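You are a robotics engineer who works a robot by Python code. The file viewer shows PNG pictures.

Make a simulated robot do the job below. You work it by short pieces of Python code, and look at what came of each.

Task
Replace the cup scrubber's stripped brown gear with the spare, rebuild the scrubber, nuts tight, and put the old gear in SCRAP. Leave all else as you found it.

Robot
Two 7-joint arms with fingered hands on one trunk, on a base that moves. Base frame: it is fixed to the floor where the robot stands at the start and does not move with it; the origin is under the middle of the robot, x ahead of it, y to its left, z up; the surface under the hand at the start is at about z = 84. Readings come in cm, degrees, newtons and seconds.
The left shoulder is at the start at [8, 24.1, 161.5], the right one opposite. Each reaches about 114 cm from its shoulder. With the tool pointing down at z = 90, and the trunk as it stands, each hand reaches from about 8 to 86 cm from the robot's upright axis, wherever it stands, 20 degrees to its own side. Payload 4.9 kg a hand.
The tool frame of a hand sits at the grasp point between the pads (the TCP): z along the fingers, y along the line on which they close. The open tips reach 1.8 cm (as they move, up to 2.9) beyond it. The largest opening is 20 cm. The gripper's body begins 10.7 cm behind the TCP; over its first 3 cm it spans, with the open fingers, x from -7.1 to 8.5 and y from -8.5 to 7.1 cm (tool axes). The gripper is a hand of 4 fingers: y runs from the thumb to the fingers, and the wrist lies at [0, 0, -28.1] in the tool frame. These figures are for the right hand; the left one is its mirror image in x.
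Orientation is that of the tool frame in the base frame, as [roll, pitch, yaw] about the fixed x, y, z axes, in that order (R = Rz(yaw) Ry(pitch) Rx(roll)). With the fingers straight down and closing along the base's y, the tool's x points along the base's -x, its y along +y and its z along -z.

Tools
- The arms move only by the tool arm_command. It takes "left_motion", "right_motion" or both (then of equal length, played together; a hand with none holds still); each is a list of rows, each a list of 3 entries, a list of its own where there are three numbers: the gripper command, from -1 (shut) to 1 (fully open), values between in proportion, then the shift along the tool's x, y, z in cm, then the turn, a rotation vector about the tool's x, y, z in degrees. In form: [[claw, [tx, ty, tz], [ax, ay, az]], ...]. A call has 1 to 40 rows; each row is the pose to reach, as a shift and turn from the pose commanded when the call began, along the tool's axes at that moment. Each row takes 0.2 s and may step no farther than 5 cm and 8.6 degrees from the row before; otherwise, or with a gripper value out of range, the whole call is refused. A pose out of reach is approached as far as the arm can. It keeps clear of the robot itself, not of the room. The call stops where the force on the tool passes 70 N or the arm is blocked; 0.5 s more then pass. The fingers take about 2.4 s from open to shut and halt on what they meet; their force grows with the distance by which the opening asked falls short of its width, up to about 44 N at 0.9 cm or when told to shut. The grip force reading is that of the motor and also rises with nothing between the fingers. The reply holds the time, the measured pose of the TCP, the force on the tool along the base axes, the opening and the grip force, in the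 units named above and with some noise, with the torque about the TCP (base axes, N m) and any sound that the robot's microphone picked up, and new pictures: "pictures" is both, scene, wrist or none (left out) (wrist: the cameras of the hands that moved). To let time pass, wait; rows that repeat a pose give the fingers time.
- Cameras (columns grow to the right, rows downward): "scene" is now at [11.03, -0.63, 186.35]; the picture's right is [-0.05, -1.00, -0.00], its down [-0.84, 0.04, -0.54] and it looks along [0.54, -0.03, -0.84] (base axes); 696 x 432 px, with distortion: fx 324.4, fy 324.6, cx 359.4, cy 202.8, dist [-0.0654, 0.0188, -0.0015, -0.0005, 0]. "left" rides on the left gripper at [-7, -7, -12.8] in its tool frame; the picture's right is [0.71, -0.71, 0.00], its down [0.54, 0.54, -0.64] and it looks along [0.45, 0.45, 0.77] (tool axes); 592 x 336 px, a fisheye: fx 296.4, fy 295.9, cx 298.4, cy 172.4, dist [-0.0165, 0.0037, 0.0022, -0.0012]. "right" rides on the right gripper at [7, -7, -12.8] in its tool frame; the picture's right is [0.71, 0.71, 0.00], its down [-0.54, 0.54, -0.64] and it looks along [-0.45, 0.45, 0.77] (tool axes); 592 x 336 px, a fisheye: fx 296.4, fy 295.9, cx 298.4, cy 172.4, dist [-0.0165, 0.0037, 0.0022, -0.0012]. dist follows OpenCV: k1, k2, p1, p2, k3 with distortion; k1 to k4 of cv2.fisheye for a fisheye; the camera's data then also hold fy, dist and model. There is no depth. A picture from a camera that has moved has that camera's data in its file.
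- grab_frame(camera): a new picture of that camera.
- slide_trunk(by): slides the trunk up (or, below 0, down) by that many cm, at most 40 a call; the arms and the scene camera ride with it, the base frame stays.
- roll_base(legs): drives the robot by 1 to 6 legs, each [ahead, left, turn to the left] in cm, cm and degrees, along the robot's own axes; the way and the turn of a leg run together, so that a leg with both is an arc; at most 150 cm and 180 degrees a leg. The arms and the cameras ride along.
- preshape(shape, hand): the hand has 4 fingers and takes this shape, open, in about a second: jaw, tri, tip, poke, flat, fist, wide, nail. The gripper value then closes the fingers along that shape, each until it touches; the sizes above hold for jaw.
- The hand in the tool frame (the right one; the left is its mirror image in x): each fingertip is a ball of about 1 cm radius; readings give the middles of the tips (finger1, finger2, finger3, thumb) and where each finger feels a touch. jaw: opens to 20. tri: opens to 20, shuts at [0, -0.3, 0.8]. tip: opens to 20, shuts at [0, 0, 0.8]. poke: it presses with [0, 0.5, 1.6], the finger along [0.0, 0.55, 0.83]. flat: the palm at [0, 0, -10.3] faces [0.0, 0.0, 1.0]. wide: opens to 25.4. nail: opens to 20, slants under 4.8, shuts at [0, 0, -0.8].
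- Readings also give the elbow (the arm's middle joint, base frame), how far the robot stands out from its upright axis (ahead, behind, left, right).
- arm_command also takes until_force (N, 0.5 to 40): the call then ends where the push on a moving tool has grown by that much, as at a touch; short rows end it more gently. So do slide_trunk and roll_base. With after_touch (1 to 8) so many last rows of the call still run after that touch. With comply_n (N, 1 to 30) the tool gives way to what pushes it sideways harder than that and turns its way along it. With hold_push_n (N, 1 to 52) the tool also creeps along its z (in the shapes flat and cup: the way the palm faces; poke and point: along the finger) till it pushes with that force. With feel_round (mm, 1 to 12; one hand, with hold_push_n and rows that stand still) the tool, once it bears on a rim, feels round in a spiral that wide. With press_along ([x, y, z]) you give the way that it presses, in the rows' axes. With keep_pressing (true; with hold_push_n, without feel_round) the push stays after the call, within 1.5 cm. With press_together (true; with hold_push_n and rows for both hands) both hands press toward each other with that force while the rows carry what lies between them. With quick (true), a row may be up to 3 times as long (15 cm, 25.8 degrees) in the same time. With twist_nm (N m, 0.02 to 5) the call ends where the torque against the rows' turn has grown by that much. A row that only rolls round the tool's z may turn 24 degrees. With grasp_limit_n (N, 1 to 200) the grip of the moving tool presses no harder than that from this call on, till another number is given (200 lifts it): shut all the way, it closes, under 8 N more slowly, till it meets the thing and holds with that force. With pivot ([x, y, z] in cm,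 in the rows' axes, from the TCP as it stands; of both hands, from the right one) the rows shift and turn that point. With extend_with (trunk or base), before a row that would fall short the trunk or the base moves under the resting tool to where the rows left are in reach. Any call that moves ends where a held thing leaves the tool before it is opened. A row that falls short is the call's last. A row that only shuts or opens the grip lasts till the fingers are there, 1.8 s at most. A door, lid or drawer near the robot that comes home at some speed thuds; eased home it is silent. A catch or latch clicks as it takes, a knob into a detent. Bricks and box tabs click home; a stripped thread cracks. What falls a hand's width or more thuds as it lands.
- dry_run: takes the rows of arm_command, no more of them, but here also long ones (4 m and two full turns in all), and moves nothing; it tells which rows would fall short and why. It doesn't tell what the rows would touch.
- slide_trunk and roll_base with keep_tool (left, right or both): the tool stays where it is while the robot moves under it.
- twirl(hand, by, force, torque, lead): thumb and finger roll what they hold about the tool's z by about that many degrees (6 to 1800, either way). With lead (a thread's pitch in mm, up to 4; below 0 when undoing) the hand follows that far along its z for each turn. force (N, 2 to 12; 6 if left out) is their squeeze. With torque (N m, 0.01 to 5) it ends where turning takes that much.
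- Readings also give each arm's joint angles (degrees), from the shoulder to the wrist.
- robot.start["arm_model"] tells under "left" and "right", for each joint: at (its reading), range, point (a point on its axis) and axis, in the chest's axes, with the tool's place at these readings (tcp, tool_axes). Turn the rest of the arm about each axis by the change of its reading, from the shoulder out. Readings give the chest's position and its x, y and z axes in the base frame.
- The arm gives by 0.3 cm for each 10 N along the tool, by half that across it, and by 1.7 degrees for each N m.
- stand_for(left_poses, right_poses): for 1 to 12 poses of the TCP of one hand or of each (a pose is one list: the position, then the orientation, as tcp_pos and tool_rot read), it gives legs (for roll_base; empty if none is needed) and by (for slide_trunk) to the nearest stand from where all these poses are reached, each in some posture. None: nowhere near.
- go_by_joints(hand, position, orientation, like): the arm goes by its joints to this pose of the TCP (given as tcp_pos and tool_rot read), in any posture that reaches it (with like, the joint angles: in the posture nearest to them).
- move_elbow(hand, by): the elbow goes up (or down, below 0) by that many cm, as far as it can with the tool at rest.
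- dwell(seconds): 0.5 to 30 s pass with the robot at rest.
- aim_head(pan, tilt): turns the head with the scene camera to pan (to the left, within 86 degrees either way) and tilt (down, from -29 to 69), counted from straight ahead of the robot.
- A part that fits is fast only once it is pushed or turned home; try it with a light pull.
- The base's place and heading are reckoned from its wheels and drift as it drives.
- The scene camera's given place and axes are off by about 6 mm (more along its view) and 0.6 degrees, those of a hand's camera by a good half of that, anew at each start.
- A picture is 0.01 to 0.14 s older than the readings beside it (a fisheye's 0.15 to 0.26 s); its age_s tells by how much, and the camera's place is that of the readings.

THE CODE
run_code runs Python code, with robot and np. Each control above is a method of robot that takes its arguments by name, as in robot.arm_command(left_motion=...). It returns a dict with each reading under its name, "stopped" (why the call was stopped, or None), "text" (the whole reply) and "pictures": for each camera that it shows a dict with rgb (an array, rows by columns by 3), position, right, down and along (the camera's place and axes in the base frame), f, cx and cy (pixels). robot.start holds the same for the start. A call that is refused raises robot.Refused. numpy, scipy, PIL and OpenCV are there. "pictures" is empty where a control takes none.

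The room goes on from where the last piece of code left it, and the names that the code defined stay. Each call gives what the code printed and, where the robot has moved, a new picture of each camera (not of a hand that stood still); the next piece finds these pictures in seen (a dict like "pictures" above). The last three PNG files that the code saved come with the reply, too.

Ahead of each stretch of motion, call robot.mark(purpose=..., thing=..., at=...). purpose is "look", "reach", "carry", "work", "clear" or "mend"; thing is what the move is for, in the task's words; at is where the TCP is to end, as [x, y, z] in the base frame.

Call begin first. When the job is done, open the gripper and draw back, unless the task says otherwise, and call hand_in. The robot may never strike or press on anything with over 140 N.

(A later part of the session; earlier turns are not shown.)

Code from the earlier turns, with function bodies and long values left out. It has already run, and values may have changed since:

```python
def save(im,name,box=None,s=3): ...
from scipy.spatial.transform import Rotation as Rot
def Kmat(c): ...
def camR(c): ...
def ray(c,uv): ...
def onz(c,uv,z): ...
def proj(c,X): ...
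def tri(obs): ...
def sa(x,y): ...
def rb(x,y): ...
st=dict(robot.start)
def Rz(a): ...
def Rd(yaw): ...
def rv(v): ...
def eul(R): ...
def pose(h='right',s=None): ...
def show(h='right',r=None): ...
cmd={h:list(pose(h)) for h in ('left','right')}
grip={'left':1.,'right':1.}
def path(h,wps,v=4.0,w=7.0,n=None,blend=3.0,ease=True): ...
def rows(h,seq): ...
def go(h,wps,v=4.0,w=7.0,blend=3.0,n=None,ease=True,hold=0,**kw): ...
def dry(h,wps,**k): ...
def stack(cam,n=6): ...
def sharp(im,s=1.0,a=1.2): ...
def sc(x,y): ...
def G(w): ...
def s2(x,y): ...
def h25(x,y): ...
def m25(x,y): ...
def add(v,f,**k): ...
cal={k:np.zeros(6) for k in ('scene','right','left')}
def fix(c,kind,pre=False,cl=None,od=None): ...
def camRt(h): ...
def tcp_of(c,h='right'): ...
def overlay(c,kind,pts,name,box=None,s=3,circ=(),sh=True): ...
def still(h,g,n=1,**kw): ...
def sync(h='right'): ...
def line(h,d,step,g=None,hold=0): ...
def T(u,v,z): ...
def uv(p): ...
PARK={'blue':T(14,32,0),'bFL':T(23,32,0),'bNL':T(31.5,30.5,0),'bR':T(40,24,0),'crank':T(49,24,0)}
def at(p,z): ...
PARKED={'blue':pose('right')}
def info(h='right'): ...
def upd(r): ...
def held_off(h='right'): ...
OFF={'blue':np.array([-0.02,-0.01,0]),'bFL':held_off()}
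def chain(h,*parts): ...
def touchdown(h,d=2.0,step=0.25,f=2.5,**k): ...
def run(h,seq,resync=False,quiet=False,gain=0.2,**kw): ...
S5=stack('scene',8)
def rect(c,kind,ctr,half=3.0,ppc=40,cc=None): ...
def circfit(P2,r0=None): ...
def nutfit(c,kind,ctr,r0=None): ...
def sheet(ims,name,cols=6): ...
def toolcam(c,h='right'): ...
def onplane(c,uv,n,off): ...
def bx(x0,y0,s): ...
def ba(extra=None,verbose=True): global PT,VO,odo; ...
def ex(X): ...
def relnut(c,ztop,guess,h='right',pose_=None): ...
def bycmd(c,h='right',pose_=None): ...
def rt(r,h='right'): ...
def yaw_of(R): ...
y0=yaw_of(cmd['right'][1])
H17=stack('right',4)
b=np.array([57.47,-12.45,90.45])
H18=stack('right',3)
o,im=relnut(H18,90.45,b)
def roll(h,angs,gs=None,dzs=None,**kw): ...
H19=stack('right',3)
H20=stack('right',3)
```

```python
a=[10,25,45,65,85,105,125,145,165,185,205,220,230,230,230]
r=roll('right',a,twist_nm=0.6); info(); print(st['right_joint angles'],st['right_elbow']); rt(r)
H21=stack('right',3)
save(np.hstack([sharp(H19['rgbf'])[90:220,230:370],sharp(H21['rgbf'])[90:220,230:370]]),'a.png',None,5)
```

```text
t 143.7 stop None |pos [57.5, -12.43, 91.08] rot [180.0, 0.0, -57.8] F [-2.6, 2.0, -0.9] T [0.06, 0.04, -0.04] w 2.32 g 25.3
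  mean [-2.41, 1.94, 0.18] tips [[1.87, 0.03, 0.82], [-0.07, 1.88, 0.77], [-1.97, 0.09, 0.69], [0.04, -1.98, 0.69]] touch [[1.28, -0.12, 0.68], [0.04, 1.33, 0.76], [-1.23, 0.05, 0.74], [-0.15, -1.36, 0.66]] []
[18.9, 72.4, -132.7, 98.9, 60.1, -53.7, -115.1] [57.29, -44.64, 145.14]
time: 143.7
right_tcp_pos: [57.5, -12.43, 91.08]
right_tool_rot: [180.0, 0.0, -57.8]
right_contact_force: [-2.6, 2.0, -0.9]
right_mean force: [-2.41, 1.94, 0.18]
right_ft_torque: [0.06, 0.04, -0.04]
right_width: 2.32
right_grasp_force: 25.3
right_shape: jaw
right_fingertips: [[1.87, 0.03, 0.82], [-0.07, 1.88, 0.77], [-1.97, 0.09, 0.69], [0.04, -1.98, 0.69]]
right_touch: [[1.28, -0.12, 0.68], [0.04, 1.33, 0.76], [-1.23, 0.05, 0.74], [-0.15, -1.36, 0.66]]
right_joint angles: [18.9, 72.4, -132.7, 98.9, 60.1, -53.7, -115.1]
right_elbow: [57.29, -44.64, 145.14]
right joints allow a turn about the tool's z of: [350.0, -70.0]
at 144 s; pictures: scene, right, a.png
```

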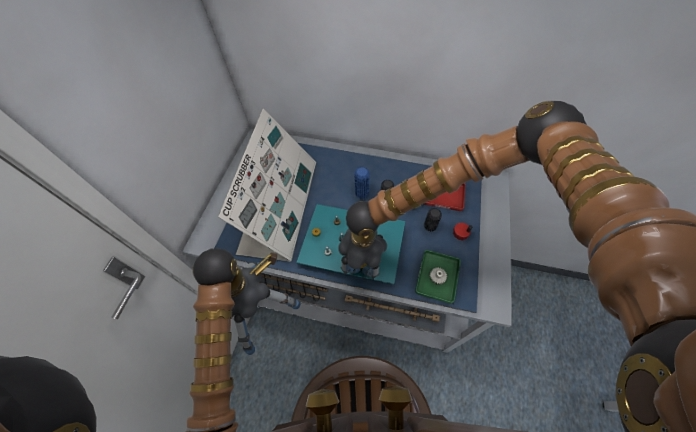

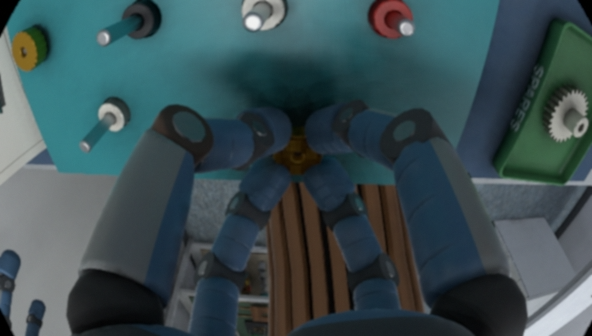

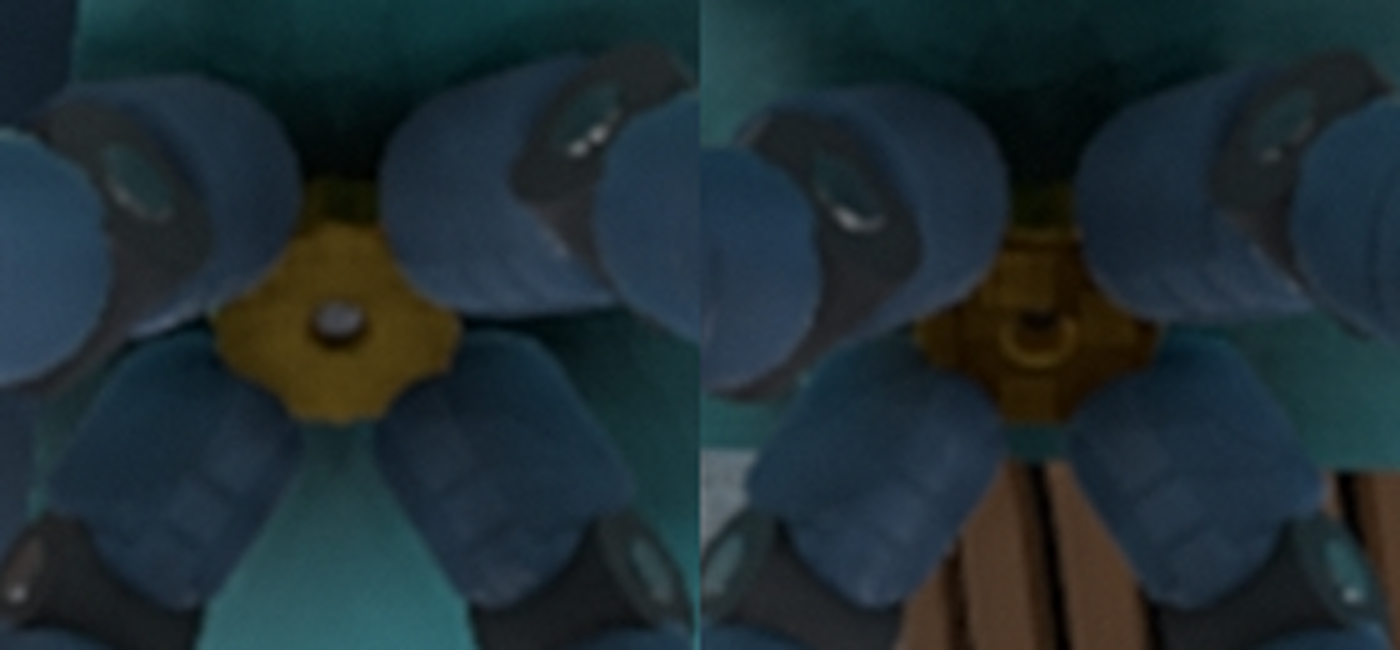

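```python
# lateral mount correction from the fingers' symmetry (tool axis at column 297.8)
u0=proj(toolcam(H18),[0,0,0.8]); print(u0)
cal['right'][0]+=(u0[0]-297.8)/296.4*16.6; print(proj(toolcam(H18),[0,0,0.8]))
def nutrel(c,h='right'):
    """nut top in the tool frame, assuming it lies on the axis: lateral offset and height under the TCP"""
    zt=cmd[h][0][2]-0.55
    o,im=relnut(c,zt,cmd[h][0],h); cc=fix(bycmd(c,h),h)
    d=o[0]-cc['position']; ax=cmd[h][0][:2]-cc['position'][:2]; e=ax/np.linalg.norm(ax)
    t=np.linalg.norm(ax)/(d[:2]@e); X=cc['position']+t*d
    return X[2],(X-cmd[h][0])[:2],o[1]*t,o[2]
def ramp(total,vmax=23.0):
    n=int(np.ceil(abs(total)/vmax))+1
    w=np.ones(n); w[0]=w[-1]=0.5; return list(np.cumsum(w)/w.sum()*total)
def back(total,dz=0.,w=3.7,h='right'):
    a=ramp(total); return roll(h,[0]+a,[G(w)]*(len(a)+1),[0]+list(np.array(a)/total*dz))
def stroke(total,dz=0.,h='right',hold=2,**kw):
    a=ramp(total); d=list(np.array(a)/total*dz)
    return roll(h,[0,0]+a+[a[-1]]*hold,[-1]*(len(a)+2+hold),[0,0]+d+[d[-1]]*hold,**kw)
turned=262
for i in range(2):
    back(-290 if i==0 else -300,0 if i==0 else -0.1)
    c=stack('right',2); print('nut',turned,nutrel(c),cmd['right'][0],st['right_elbow'])
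    stroke(300,0.15,twist_nm=0.6); info(); turned+=300
    if st['stopped']: break
H22=stack('right',3)
save(np.hstack([sharp(c['rgbf'])[90:220,230:370],sharp(H22['rgbf'])[90:220,230:370]]),'a.png',None,5)
```

```text
[301.73 153.06]
[297.89 153.05]
t 148.5 stop None |pos [57.51, -12.42, 91.01] rot [179.9, 0.1, 12.0] F [-0.3, -0.4, -1.2] T [0.05, 0.0, -0.06] w 3.69 g 0.0
nut 262 (np.float64(90.5405584531023), array([-0.14,  0.09]), np.float64(1.3979668411139679), np.float64(0.015031093733129275)) [ 57.44 -12.44  91.09] [22.26, -34.29, 116.93]
t 152.9 stop None |pos [57.36, -12.35, 90.96] rot [179.9, 0.1, -48.0] F [-1.5, 4.6, -3.3] T [0.06, 0.01, -0.05] w 2.21 g 25.4
  mean [-2.07, 3.8, -3.52] tips [[1.93, -0.06, 0.73], [0.04, 1.85, 0.72], [-1.99, 0.0, 0.78], [0.02, -1.92, 0.62]] touch [[1.31, 0.08, 0.83], [-0.11, 1.19, 0.68], [-1.27, -0.17, 0.84], [-0.01, -1.28, 0.65]] []
t 158.2 stop None |pos [57.43, -12.49, 91.11] rot [-179.7, 0.2, 11.8] F [0.2, -1.1, 1.4] T [-0.02, -0.01, -0.01] w 3.76 g 0.0
nut 562 (np.float64(90.58764510169676), array([-0.07,  0.05]), np.float64(1.3897196229204034), np.float64(0.015292361559234857)) [ 57.44 -12.44  91.14] [21.82, -34.25, 116.74]
t 162.6 stop None |pos [57.46, -12.43, 91.06] rot [179.8, 0.1, -48.0] F [-0.4, 2.4, 1.3] T [0.06, -0.02, -0.02] w 2.21 g 24.2
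  mean [-0.54, 2.4, -0.55] tips [[1.81, 0.01, 0.66], [-0.09, 1.97, 0.69], [-2.01, 0.04, 0.84], [0.04, -1.93, 0.78]] touch [[1.23, -0.14, 0.75], [-0.04, 1.29, 0.67], [-1.3, 0.05, 0.84], [-0.02, -1.24, 0.79]] []
at 163 s; pictures: scene, right, a.png
```

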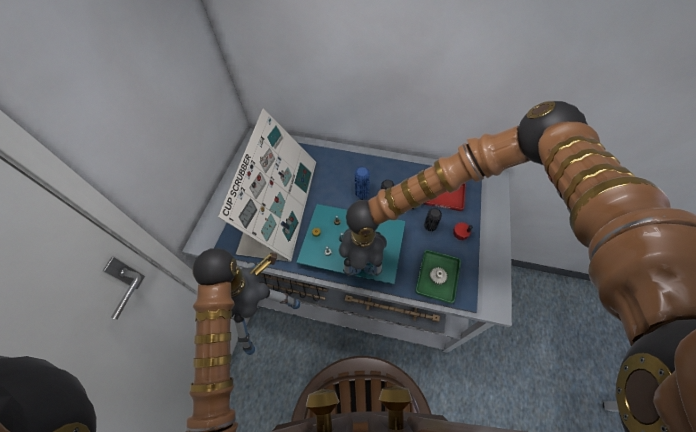

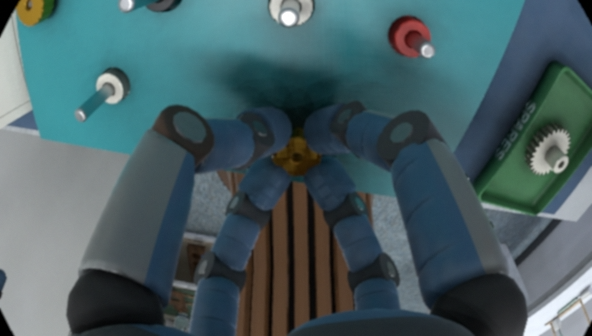

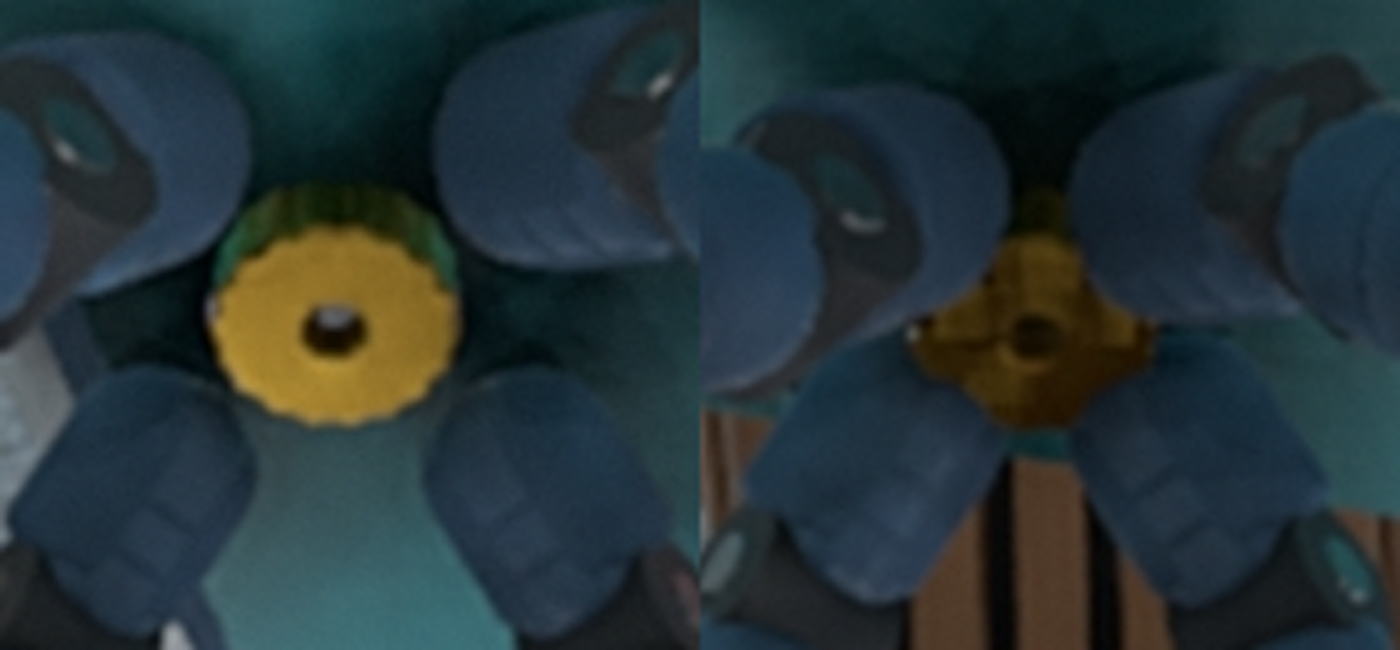

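```python
def back2(total,d,w=3.7,h='right'):
    """roll back with open fingers; d = small world shift taken in the first (opening) rows"""
    p,R=cmd[h]; a=[0,0]+ramp(total); dl=R.T@np.array(d,float)
    rws=[[G(w),[0,0,0],[0,0,0]],[G(w),dl.tolist(),[0,0,0]]]+[[G(w),dl.tolist(),[0,0,-float(x)]] for x in a[2:]]
    r=upd(robot.arm_command(**{h+'_motion':rws},pictures='wrist')); grip[h]=G(w)
    assert not r['stopped'],r['stopped']
    cmd[h]=[p+d,R@Rz(-total)]; return r
hist=[]
d=np.array([-0.06,0.06,-0.1])
for i in range(3):
    back2(-300,d)
    c=stack('right',2); m=nutrel(c); print('nut',turned,np.round(m[0],2),m[1],np.round(m[2],3),cmd['right'][0]); hist.append((turned,m[0]))
    stroke(300,0.2,twist_nm=0.6); turned+=300; print('   mean',st.get('right_mean force'))
    if st['stopped']: break
    d=np.array([0,0,-0.13])
save(sharp(c['rgbf'])[90:220,230:370],'a.png',None,5)
```

```text
nut 862 90.64 [-0.02  0.01] 1.384 [ 57.38 -12.38  91.19]
t 171.8 stop None |pos [57.48, -12.36, 91.2] rot [-179.8, 0.0, -47.7] F [0.1, 4.1, 0.2] T [0.08, 0.03, 0.0] w 2.25 g 24.8
   mean [-0.34, 4.93, 0.1]
nut 1162 90.65 [-0.  0.] 1.396 [ 57.38 -12.38  91.26]
t 181.8 stop None |pos [57.46, -12.44, 91.43] rot [179.7, 0.0, -48.1] F [-0.1, 0.9, 0.2] T [0.03, 0.03, -0.05] w 2.26 g 25.1
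   mean [-0.12, 0.37, -0.21]
nut 1462 90.56 [-0.02  0.02] 1.399 [ 57.38 -12.38  91.33]
t 191.0 stop None |pos [57.51, -12.4, 91.38] rot [179.9, 0.1, -47.9] F [0.5, 0.5, -0.7] T [0.01, -0.02, -0.03] w 2.19 g 17.7
   mean [-0.1, 0.49, 0.19]
at 191 s; pictures: scene, right, a.png
```

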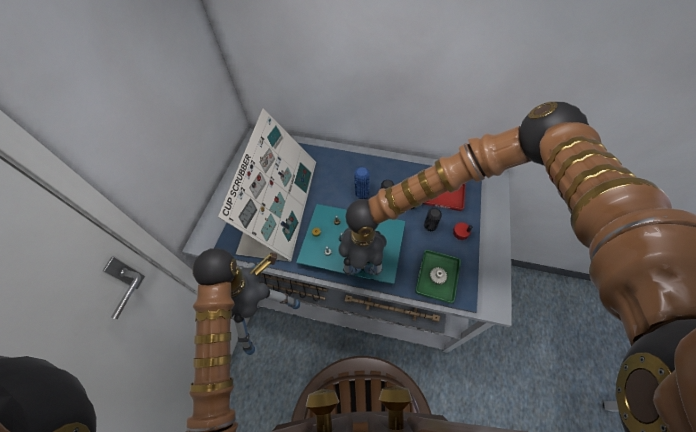

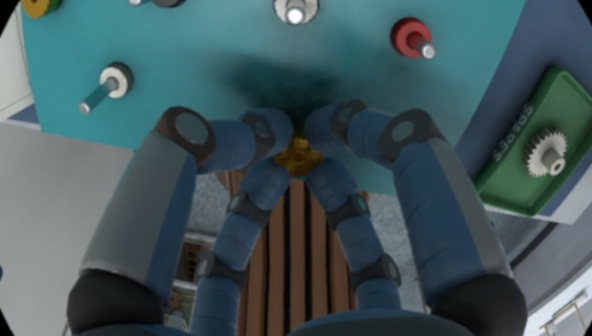

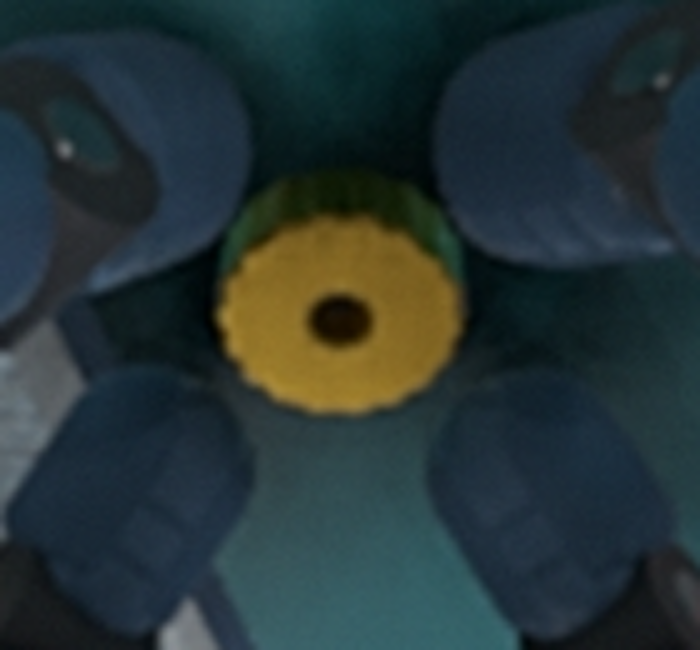

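```python
info(); H23=stack('right',3)
r=run('right',line('right',[0,0,0.6],0.2,hold=2),until_force=3); info()
H24=stack('right',3)
save(np.hstack([sharp(H23['rgbf'])[90:220,230:370],sharp(H24['rgbf'])[90:220,230:370]])*1.0 if False else np.clip(np.hstack([sharp(H23['rgbf'])[90:220,230:370],sharp(H24['rgbf'])[90:220,230:370]])*1.8,0,255).astype(np.uint8),'a.png',None,5)
```

```text
mean [-0.1, 0.49, 0.19] tips [[1.92, 0.03, 0.71], [0.04, 2.01, 0.65], [-2.01, -0.04, 0.8], [0.01, -1.88, 0.79]] touch [[1.2, -0.1, 0.72], [0.07, 1.39, 0.7], [-1.29, 0.02, 0.76], [-0.11, -1.14, 0.8]] []
t 192.2 stop None |pos [57.47, -12.33, 92.05] rot [179.9, 0.0, -48.0] F [-0.2, -0.9, -0.3] T [-0.01, -0.02, 0.02] w 2.15 g 16.9
  mean [0.67, 0.8, -0.14] tips [[2.01, 0.02, 0.68], [0.04, 2.01, 0.65], [-2.01, -0.04, 0.8], [0.01, -1.88, 0.79]] touch [[1.31, -0.05, 0.68], [0.09, 1.36, 0.79], [-1.24, -0.03, 0.79], [-0.14, -1.19, 0.82]] []
at 192 s; pictures: scene, right, a.png
```

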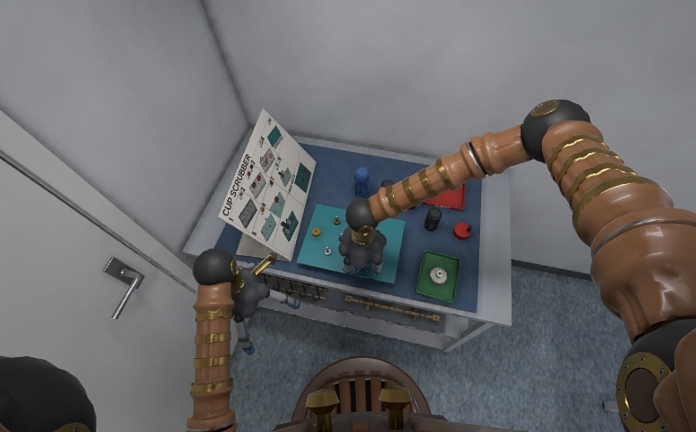

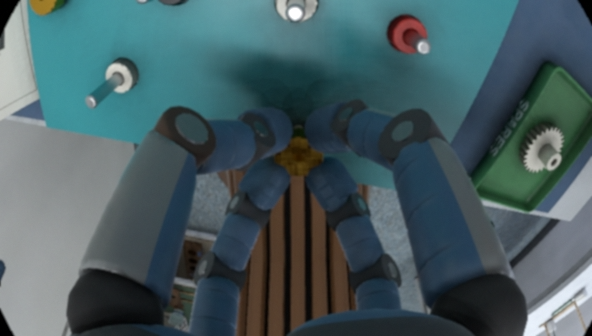

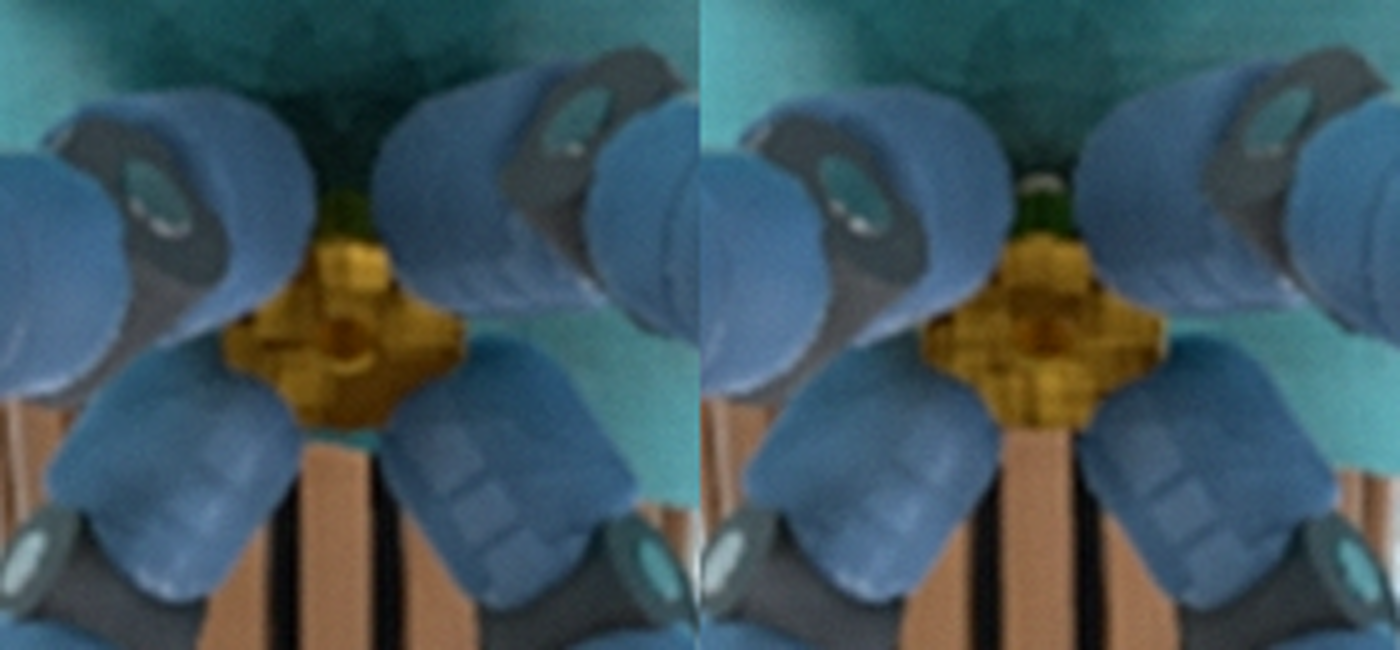

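```python
cs=fix(S5,'scene')
for n,aa,z in [('mat',[(477,311),(481,172)],85),('green',[(415.5,291),(425.5,250),(460.5,259.5),(454,303)],86.8),('red',[(422,203),(426,176),(465.5,182),(464,210)],86.8),('table',[(511,325),(511,168)],84.8)]:
    print(n,[uv(onz(cs,a,z))[:2] for a in aa])
PARK['nN']=T(60.5,4,0);PARK['nF']=T(60.5,10.5,0);PARK['nL']=T(60.5,17,0)
k='nN'; p=cmd['right'][0]; OFF[k]=held_off()
robot.mark(purpose='carry',thing='near nut',at=at(PARK[k],86.7).tolist())
seq=chain('right',lambda:line('right',[0,0,1.2],0.6),lambda:path('right',[(at(p,96),None,None),(T(52,4,96),Rd(45),None),(at(PARK[k],92),Rd(30),None),(at(PARK[k],88),None,None)],v=3.8,w=8,blend=1.6))
run('right',seq); info()
H25=stack('right',2)
```

```text
mat [array([57.78, -1.98]), array([57.38, 52.5 ])]
green [array([38.34, -0.35]), array([39.7 , 13.99]), array([51.25, 13.08]), array([50.27, -1.56])]
red [array([36.31, 31.98]), array([36.34, 44.37]), array([51.21, 44.84]), array([51.31, 32.3 ])]
table [array([68.15, -4.03]), array([69.22, 57.4 ])]
  resid [0.14 0.21 0.15] cam [-0.09  0.23  0.2 ]
t 196.9 stop None |pos [47.39, -50.87, 88.15] rot [-180.0, 0.0, -150.0] F [-0.2, 0.7, -1.2] T [0.01, -0.02, 0.0] w 2.14 g 17.6
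  mean None tips [[1.97, -0.03, 0.75], [0.04, 2.01, 0.65], [-2.01, -0.04, 0.8], [0.01, -1.88, 0.79]] touch [[1.37, -0.13, 0.85], [0.09, 1.38, 0.65], [-1.24, 0.04, 0.87], [-0.05, -1.23, 0.78]] []
at 197 s; pictures: scene, right
```

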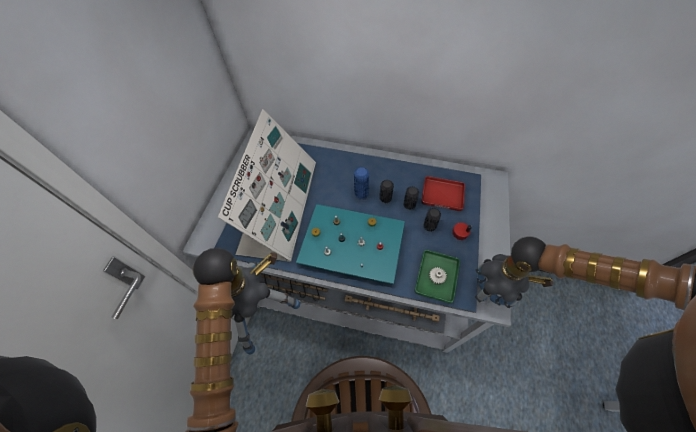

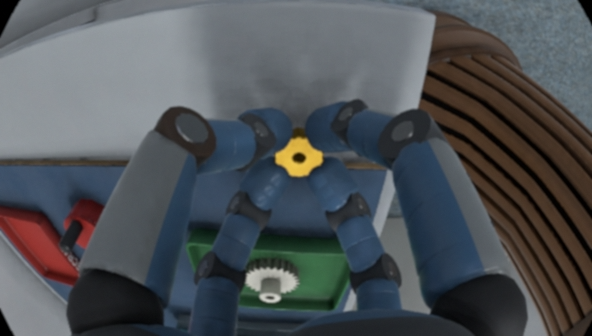

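```python
print([uv(onz(fix(H25,'right'),a,85)) for a in [(100,162),(350,161)]])
PARK['nN']=T(62,4,0);PARK['nF']=T(62,10.5,0);PARK['nL']=T(62,17,0)
seq=chain('right',lambda:line('right',at(PARK[k],86.9)-cmd['right'][0],0.7),lambda:line('right',[0,0,-1.8],0.2))
run('right',seq,until_force=2.5); info()
PARKED[k]=(cmd['right'][0].copy(),cmd['right'][1])
```

```text
[array([57.65, 20.03, 85.  ]), array([57.97,  0.21, 85.  ])]
t 199.3 stop stopped in row 9 (right hand): the force on the tool changed by as much as was asked; the commanded pose now lies on the row's line, as far along as the tool got |pos [46.94, -52.54, 85.98] rot [-180.0, 0.0, -150.0] F [-0.2, 0.5, 0.6] T [0.02, -0.04, 0.0] w 2.15 g 21.6
  mean None tips [[1.88, -0.06, 0.68], [0.11, 2.01, 0.83], [-2.01, -0.04, 0.8], [0.01, -1.88, 0.79]] touch [[1.32, -0.09, 0.61], [0.08, 1.32, 0.76], [-1.28, -0.01, 0.79], [-0.08, -1.21, 0.8]] []
at 199 s; pictures: scene, right
```

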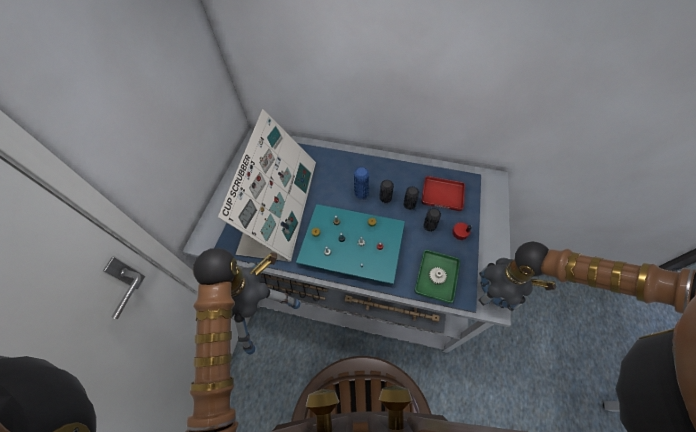

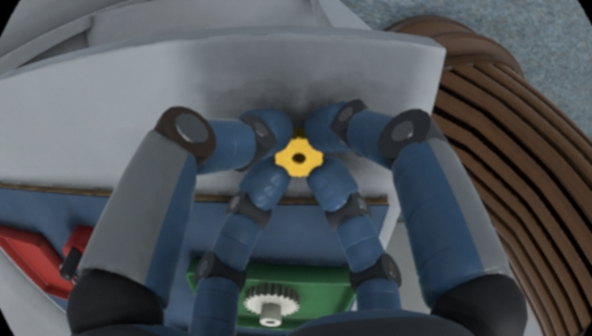

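```python
YAW={'right':30.0,'left':0.0}
def pathy(h,wps,v=3.8,w=8.3,blend=1.6,start=None):
    p0,y0,g0=start or (cmd[h][0],YAW[h],grip[h]); pts=[np.r_[p0,y0,g0]]
    for p,y,g in wps:
        q=pts[-1]; pts.append(np.r_[q[:3] if p is None else p,q[3] if y is None else y,q[4] if g is None else g])
    dt=0.05; A=[pts[0]]
    for a,b in zip(pts[:-1],pts[1:]):
        L=max(np.linalg.norm(b[:3]-a[:3])/v,abs(b[3]-a[3])/w,abs(b[4]-a[4])/0.2,0.1); m=int(np.ceil(L/dt))
        A+=[a+(b-a)*i/m for i in range(1,m+1)]
    A=np.array(A); k=max(1,int(blend/v/dt*2))
    B=np.r_[np.repeat(A[:1],k-1,0),A,np.repeat(A[-1:],k-1,0)]; C=np.cumsum(np.r_[np.zeros((1,5)),B],0); A=(C[k:]-C[:-k])/k
    N=int(np.ceil((len(A)-1)*dt)); x=np.arange(1,N+1)/N*(len(A)-1)
    A=np.stack([np.interp(x,np.arange(len(A)),A[:,j]) for j in range(5)],1)
    return [(a[:3],a[3],float(np.clip(a[4],-1,1))) for a in A]
_rows=rows
def rows(h,seq):
    out=_rows(h,seq); prev=np.zeros(3)
    for r_ in out:   # keep the rotation vector continuous past half a turn
        a=np.array(r_[2]); n=np.linalg.norm(a)
        if n>1:
            alt=a-a/n*360
            if np.linalg.norm(alt-prev)<np.linalg.norm(a-prev): a=alt
        r_[2]=a.tolist(); prev=a
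    return out
def goy(h,wps,pre=(),hold=0,v=3.8,w=8.3,blend=1.6,**kw):
    y=yaw_of(cmd[h][1]); YAW[h]=y+360*round((YAW[h]-y)/360)
    pre=list(pre); start=(pre[-1][0],YAW[h],pre[-1][2]) if pre else None
    s=pathy(h,wps,v,w,blend,start); seq=pre+[(p,Rd(y),g) for p,y,g in s]; seq+=[seq[-1]]*hold
    while seq:
        n=40 if len(seq)<=40 else (len(seq)+1)//2 if len(seq)<=80 else 40
        last=len(seq)<=n
        r=run(h,seq[:n],**(kw if last else dict(kw,gain=0,quiet=True))); seq=seq[n:]
        if r['stopped']: print('STOP',r['stopped']); break
    YAW[h]=s[-1][1]; return r
robot.mark(purpose='clear',thing='near nut',at=at(PARK['nN'],92).tolist())
still('right',G(3.8),2,quiet=True)
c=stack('right',2); o,im=relnut(c,85.4,PARK['nN']); print('parked nut',o, cmd['right'][0]); NUTP={'nN':o[0]}
save(sharp(c['rgbf'])[90:220,230:370],'a.png',None,4)
b=PT['nF']; p=cmd['right'][0]
robot.mark(purpose='reach',thing='far nut',at=at(b,91.05).tolist())
r=goy('right',[(at(p,91),None,None),(T(55,6,97),5,None),(at(b,97),-150,G(4.0)),(at(b,91.6),-165,None)],hold=1,gain=0.35)
print(st['right_joint angles'],st['right_elbow'])
c=stack('right',3); o,im=relnut(c,90.45,b); print(o,o[0]-cmd['right'][0])
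overlay(bycmd(c),'right',[b],'b.png',(200,60,400,240),4,circ=[(b,1.37)])
```

```text
parked nut (array([ 46.82, -52.47,  85.4 ]), np.float64(1.447436942162141), np.float64(0.024622524056276962)) [ 46.84 -52.53  85.9 ]
  resid [-0.12 -0.02  0.12] cam [ 0.16 -0.39  0.29]
t 207.2 stop None |pos [72.34, -16.68, 91.72] rot [179.8, -0.1, 15.1] F [0.1, -0.7, 1.2] T [0.03, 0.01, 0.01] w 4.04 g 0.1
[24.4, 25.7, -61.7, 79.8, 22.2, -92.3, 110.6] [37.5, -39.29, 122.21]
(array([ 72.44, -16.71,  90.45]), np.float64(1.3638692855380485), np.float64(0.015104403130273725)) [-0.02  0.03 -1.22]
at 207 s; pictures: scene, right, a.png, b.png
```

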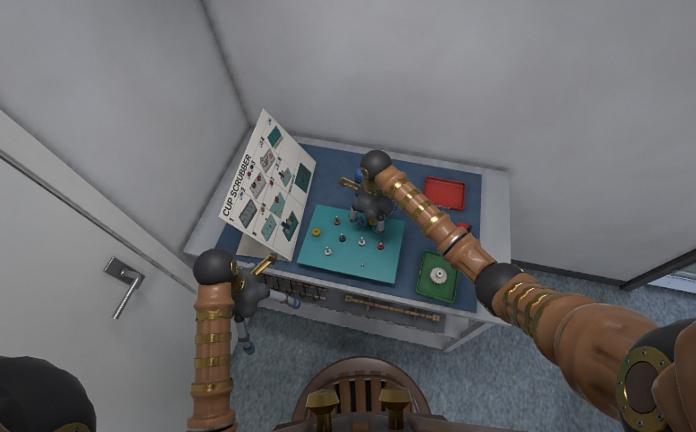

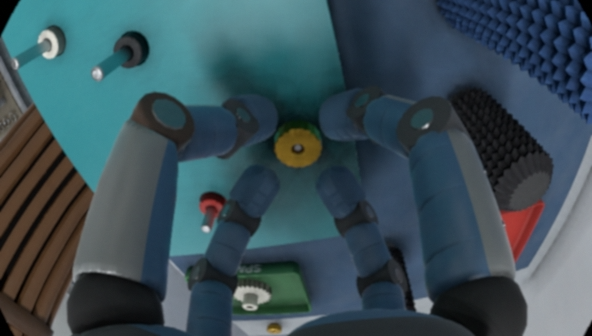

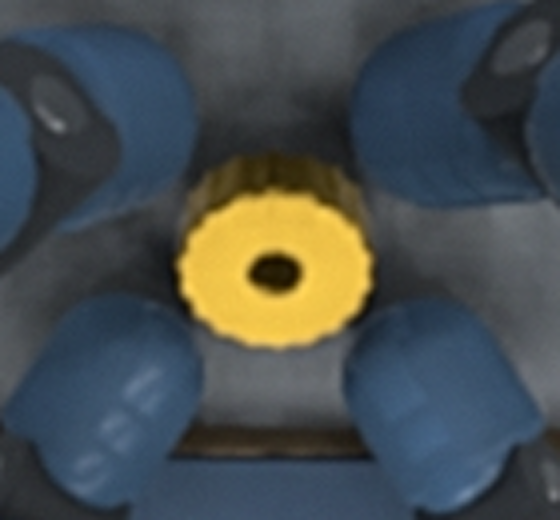

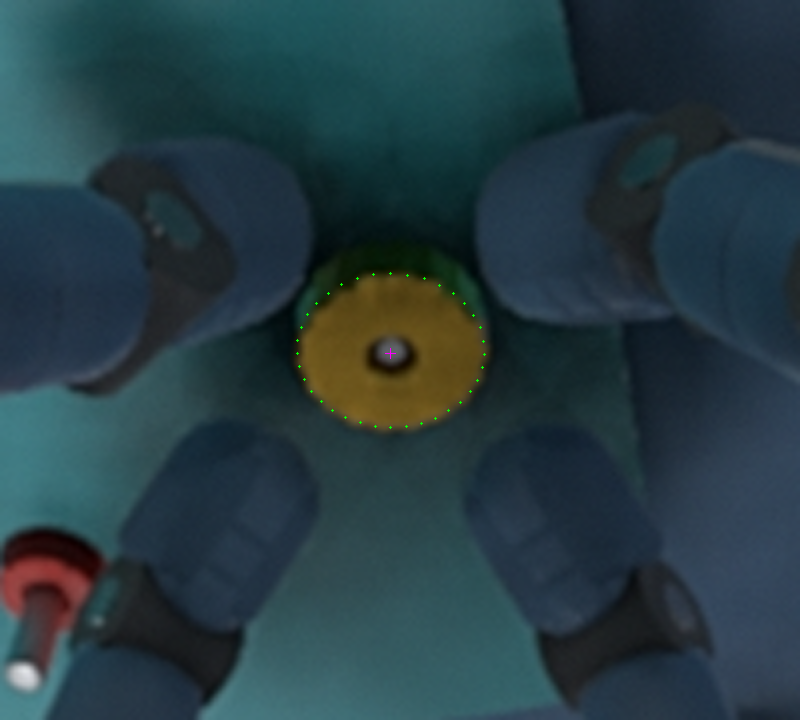

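```python
def gripnut(xy,z,lim=25):
    p,R=cmd['right']; q=at(xy,z)
    r=run('right',[((p+q)/2,R,grip['right']),(q,R,grip['right']),(q,R,-1),(q,R,-1)],grasp_limit_n=lim); info(); return r
gripnut(o[0],91.08)
robot.mark(purpose='work',thing='far nut (unscrew)',at=(cmd['right'][0]+[0,0,0.5]).tolist())
r=roll('right',list(np.arange(1,11)*2.0),twist_nm=0.12); info()
```

```text
t 209.4 stop None |pos [72.44, -16.74, 91.0] rot [179.9, -0.1, 15.0] F [0.6, 1.3, 0.0] T [0.03, -0.04, -0.04] w 2.21 g 18.4
  mean [-0.19, 0.65, -0.28] tips [[1.84, -0.07, 0.84], [0.07, 1.79, 0.75], [-2.0, 0.05, 0.87], [0.0, -2.21, 0.87]] touch [[1.33, -0.05, 0.81], [-0.05, 1.09, 0.82], [-1.25, 0.08, 0.83], [-0.09, -1.52, 0.82]] []
t 211.9 stop None |pos [72.48, -16.69, 91.0] rot [-179.9, 0.2, 34.9] F [0.8, 2.0, 0.3] T [0.02, -0.01, -0.04] w 2.24 g 25.1
  mean None tips [[1.84, -0.07, 0.84], [0.07, 1.79, 0.75], [-2.0, 0.05, 0.87], [-0.05, -2.05, 0.68]] touch [[1.23, 0.03, 0.75], [-0.05, 1.15, 0.83], [-1.29, 0.06, 0.81], [-0.04, -1.57, 0.61]] []
at 212 s; pictures: scene, right
```

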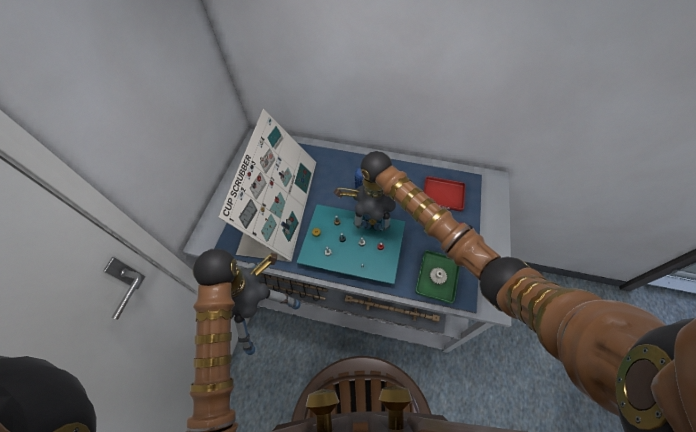

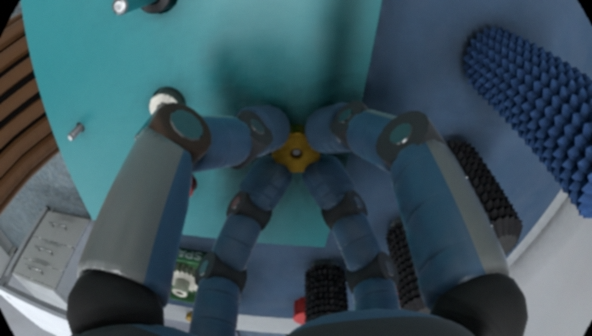

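```python
def closeg(h='right',**kw):
    r=still(h,-1,3,quiet=True,**kw); off=held_off(h); t=np.array(st[h+'_touch']) if h+'_touch' in st else None
    print('  grip w',st[h+'_width'],'g',st[h+'_grasp_force'],'off(world)',cmd[h][1]@off,'F',st.get(h+'_mean force')); return cmd[h][1]@off
def turn(total,dz=0.,h='right',hold=2,**kw):
    a=ramp(total); d=list(np.array(a)/total*dz)
    r=roll(h,a+[a[-1]]*hold,[-1]*(len(a)+hold),d+[d[-1]]*hold,**kw); print('   mean',st.get(h+'_mean force')); return r
back2(-20,np.array([-0.03,0.12,0]))
closeg(); turn(300,0.08,twist_nm=0.5); turned=320
F1=np.array(st['right_mean force'])
```

```text
grip w 2.12 g 23.9 off(world) [-0.04  0.01  0.  ] F [-0.47, 0.6, 0.55]
t 218.9 stop None |pos [72.37, -16.72, 91.63] rot [179.8, 0.0, -45.3] F [-5.8, -0.7, 15.2] T [0.0, 0.18, -0.03] w 2.02 g 24.8
   mean [-5.45, -1.34, 15.32]
at 219 s; pictures: scene, right
```

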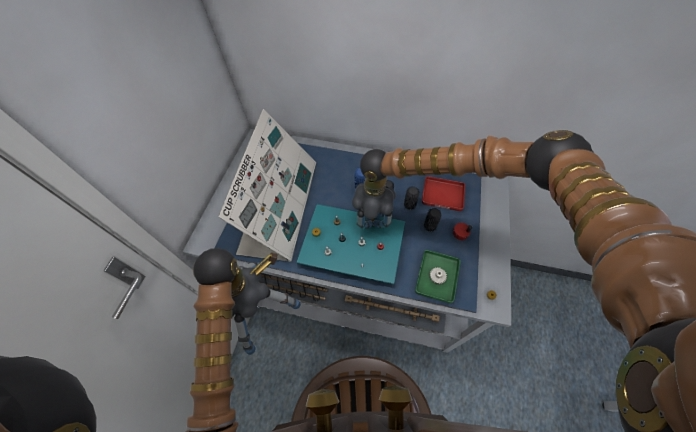

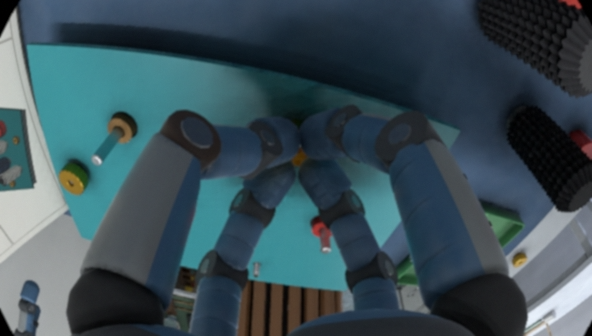

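```python
info()
robot.mark(purpose='mend',thing='far nut (grip lower)',at=at(cmd['right'][0],91.0).tolist())
back2(-300,np.array([0,0,-0.12])); show(); info()
c=stack('right',3); print(nutrel(c),cmd['right'][0])
overlay(bycmd(c),'right',[PT[k] for k in ('nF','pC','pR','pB','pNL','pFL','nL')],'a.png',(0,0,420,260),3,circ=[(PT['nF'],1.37)])
S6=stack('scene',6); overlay(S6,'scene',[PT[k] for k in ('cNL','cFL','cFR','cNR','pNL','pFL','nL','pB')],'b.png',(295,195,415,290),9)
```

```text
mean [-5.45, -1.34, 15.32] tips [[1.52, 0.01, 0.56], [0.01, 1.41, 0.49], [-1.48, -0.15, 0.58], [0.0, -1.36, 0.52]] touch [[1.21, 0.05, 1.44], [0.17, 1.26, 1.59], [-1.29, 0.1, 1.58], [0.23, -1.39, 1.55]] []
t 224.2 stop None |pos [72.53, -16.63, 91.08] rot [179.8, 0.1, 15.1] F [0.1, -0.9, 0.6] T [0.0, -0.04, -0.03] w 3.72 g 0.1
  mean None tips [[2.78, -0.03, 0.81], [-0.04, 2.74, 0.75], [-2.84, -0.05, 0.84], [-0.06, -2.81, 0.78]] touch None []
(np.float64(90.2834947260823), array([-0.06,  0.03]), np.float64(1.3815423214335096), np.float64(0.013384416552088663)) [ 72.41 -16.59  91.04]
at 224 s; pictures: scene, right, a.png, b.png
```

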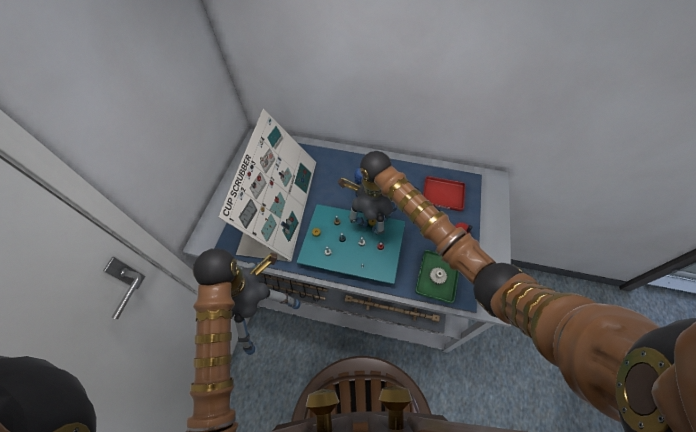

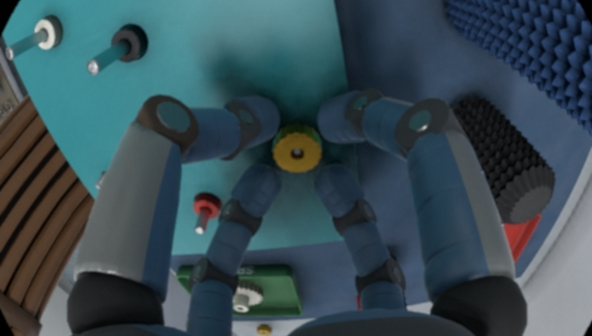

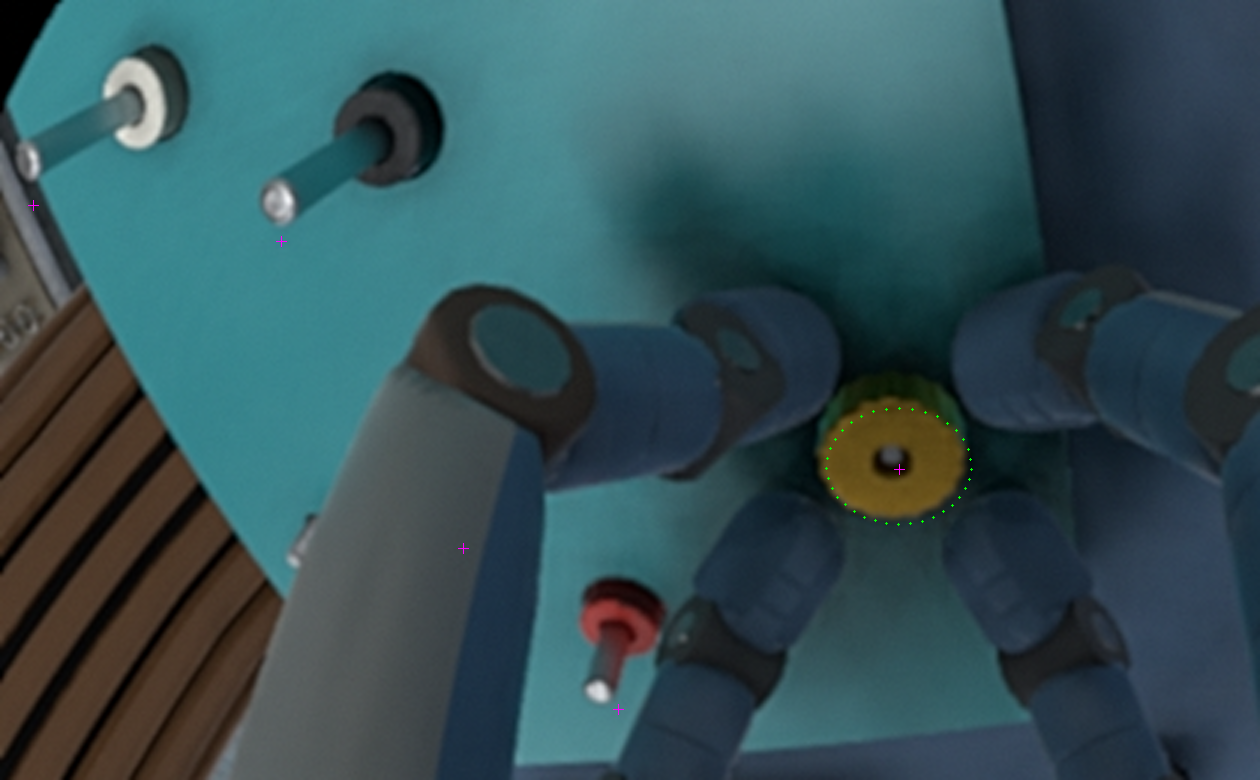

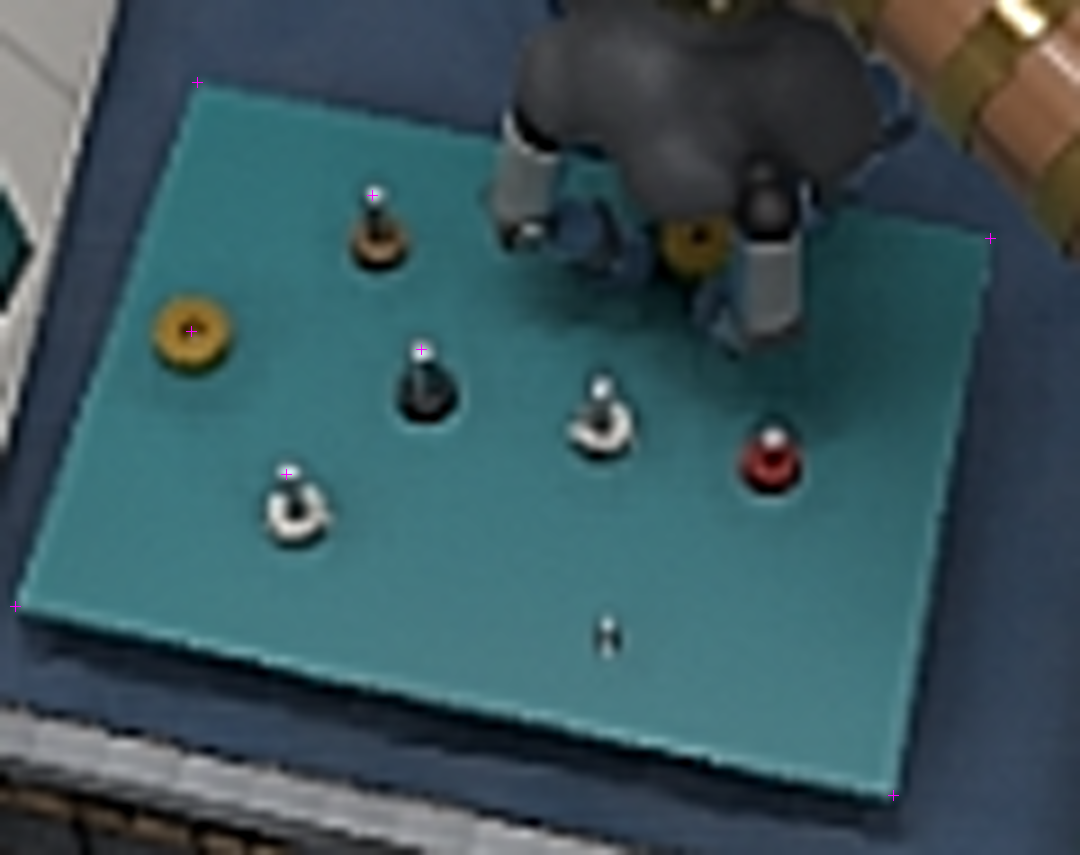

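```python
H26=c
print(eul(cmd['right'][1]),tcp_of(c)[0],eul(tcp_of(c)[1]))
for k_ in ('pNL','pB','pC','hB','hNL','hC','nF'): print(k_,proj(fix(bycmd(c),'right'),PT[k_]),proj(fix(c,'right'),PT[k_]))
print([bx(0,0,3)(*a) for a in [(27,160),(278,200),(598,690),(377,135),(133,103),(618,622),(891,460)]])
```

```text
[180.   0.  15.] [ 72.59 -16.87  91.27] [179.8    0.09  15.  ]
pNL [10.75 68.06] [ 9.45 65.33]
pB [93.43 80.12] [90.32 76.38]
pC [205.64 235.95] [201.91 231.71]
hB [125.24  56.43] [122.06  53.36]
hNL [44.26 47.83] [42.61 45.5 ]
hC [211.44 214.83] [207.89 210.86]
nF [299.2  155.83] [294.   151.14]
[(8.666666666666666, 53.0), (92.33333333333333, 66.33333333333333), (199.0, 229.66666666666666), (125.33333333333333, 44.666666666666664), (44.0, 34.0), (205.66666666666666, 207.0), (296.6666666666667, 153.0)]
at 224 s; pictures: none, as the robot has not moved
```

```python
p,R=cmd['right']; q=at(p,90.9)
r=run('right',[(q,R,grip['right']),(q,R,grip['right'])]+[(q,R,-1)]*3,grasp_limit_n=12); info(); print(R@held_off())
turn(300,0.08,twist_nm=0.5); turned+=300; info()
```

```text
t 226.1 stop None |pos [72.49, -16.53, 90.86] rot [179.9, 0.2, 15.1] F [-0.3, 1.0, -0.8] T [0.02, 0.02, 0.0] w 2.07 g 12.4
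  mean [-0.5, 0.21, 0.27] tips [[2.03, -0.05, 0.88], [-0.01, 2.1, 0.8], [-2.06, -0.03, 0.82], [0.05, -1.88, 0.83]] touch [[1.26, -0.08, 0.87], [0.13, 1.46, 0.79], [-1.47, 0.2, 0.83], [-0.04, -1.27, 0.78]] []
[ 0.01 -0.11  0.  ]
t 229.5 stop None |pos [72.49, -16.62, 90.98] rot [180.0, -0.2, -44.9] F [1.4, 3.3, -0.9] T [0.04, 0.02, -0.05] w 1.99 g 11.8
   mean [1.05, 2.49, -1.36]
  mean [1.05, 2.49, -1.36] tips [[2.03, -0.05, 0.88], [-0.01, 2.1, 0.8], [-2.06, -0.03, 0.82], [0.01, -1.99, 0.86]] touch [[1.27, -0.09, 0.77], [0.17, 1.4, 0.77], [-1.43, 0.1, 0.8], [-0.09, -1.26, 0.93]] []
at 230 s; pictures: scene, right
```

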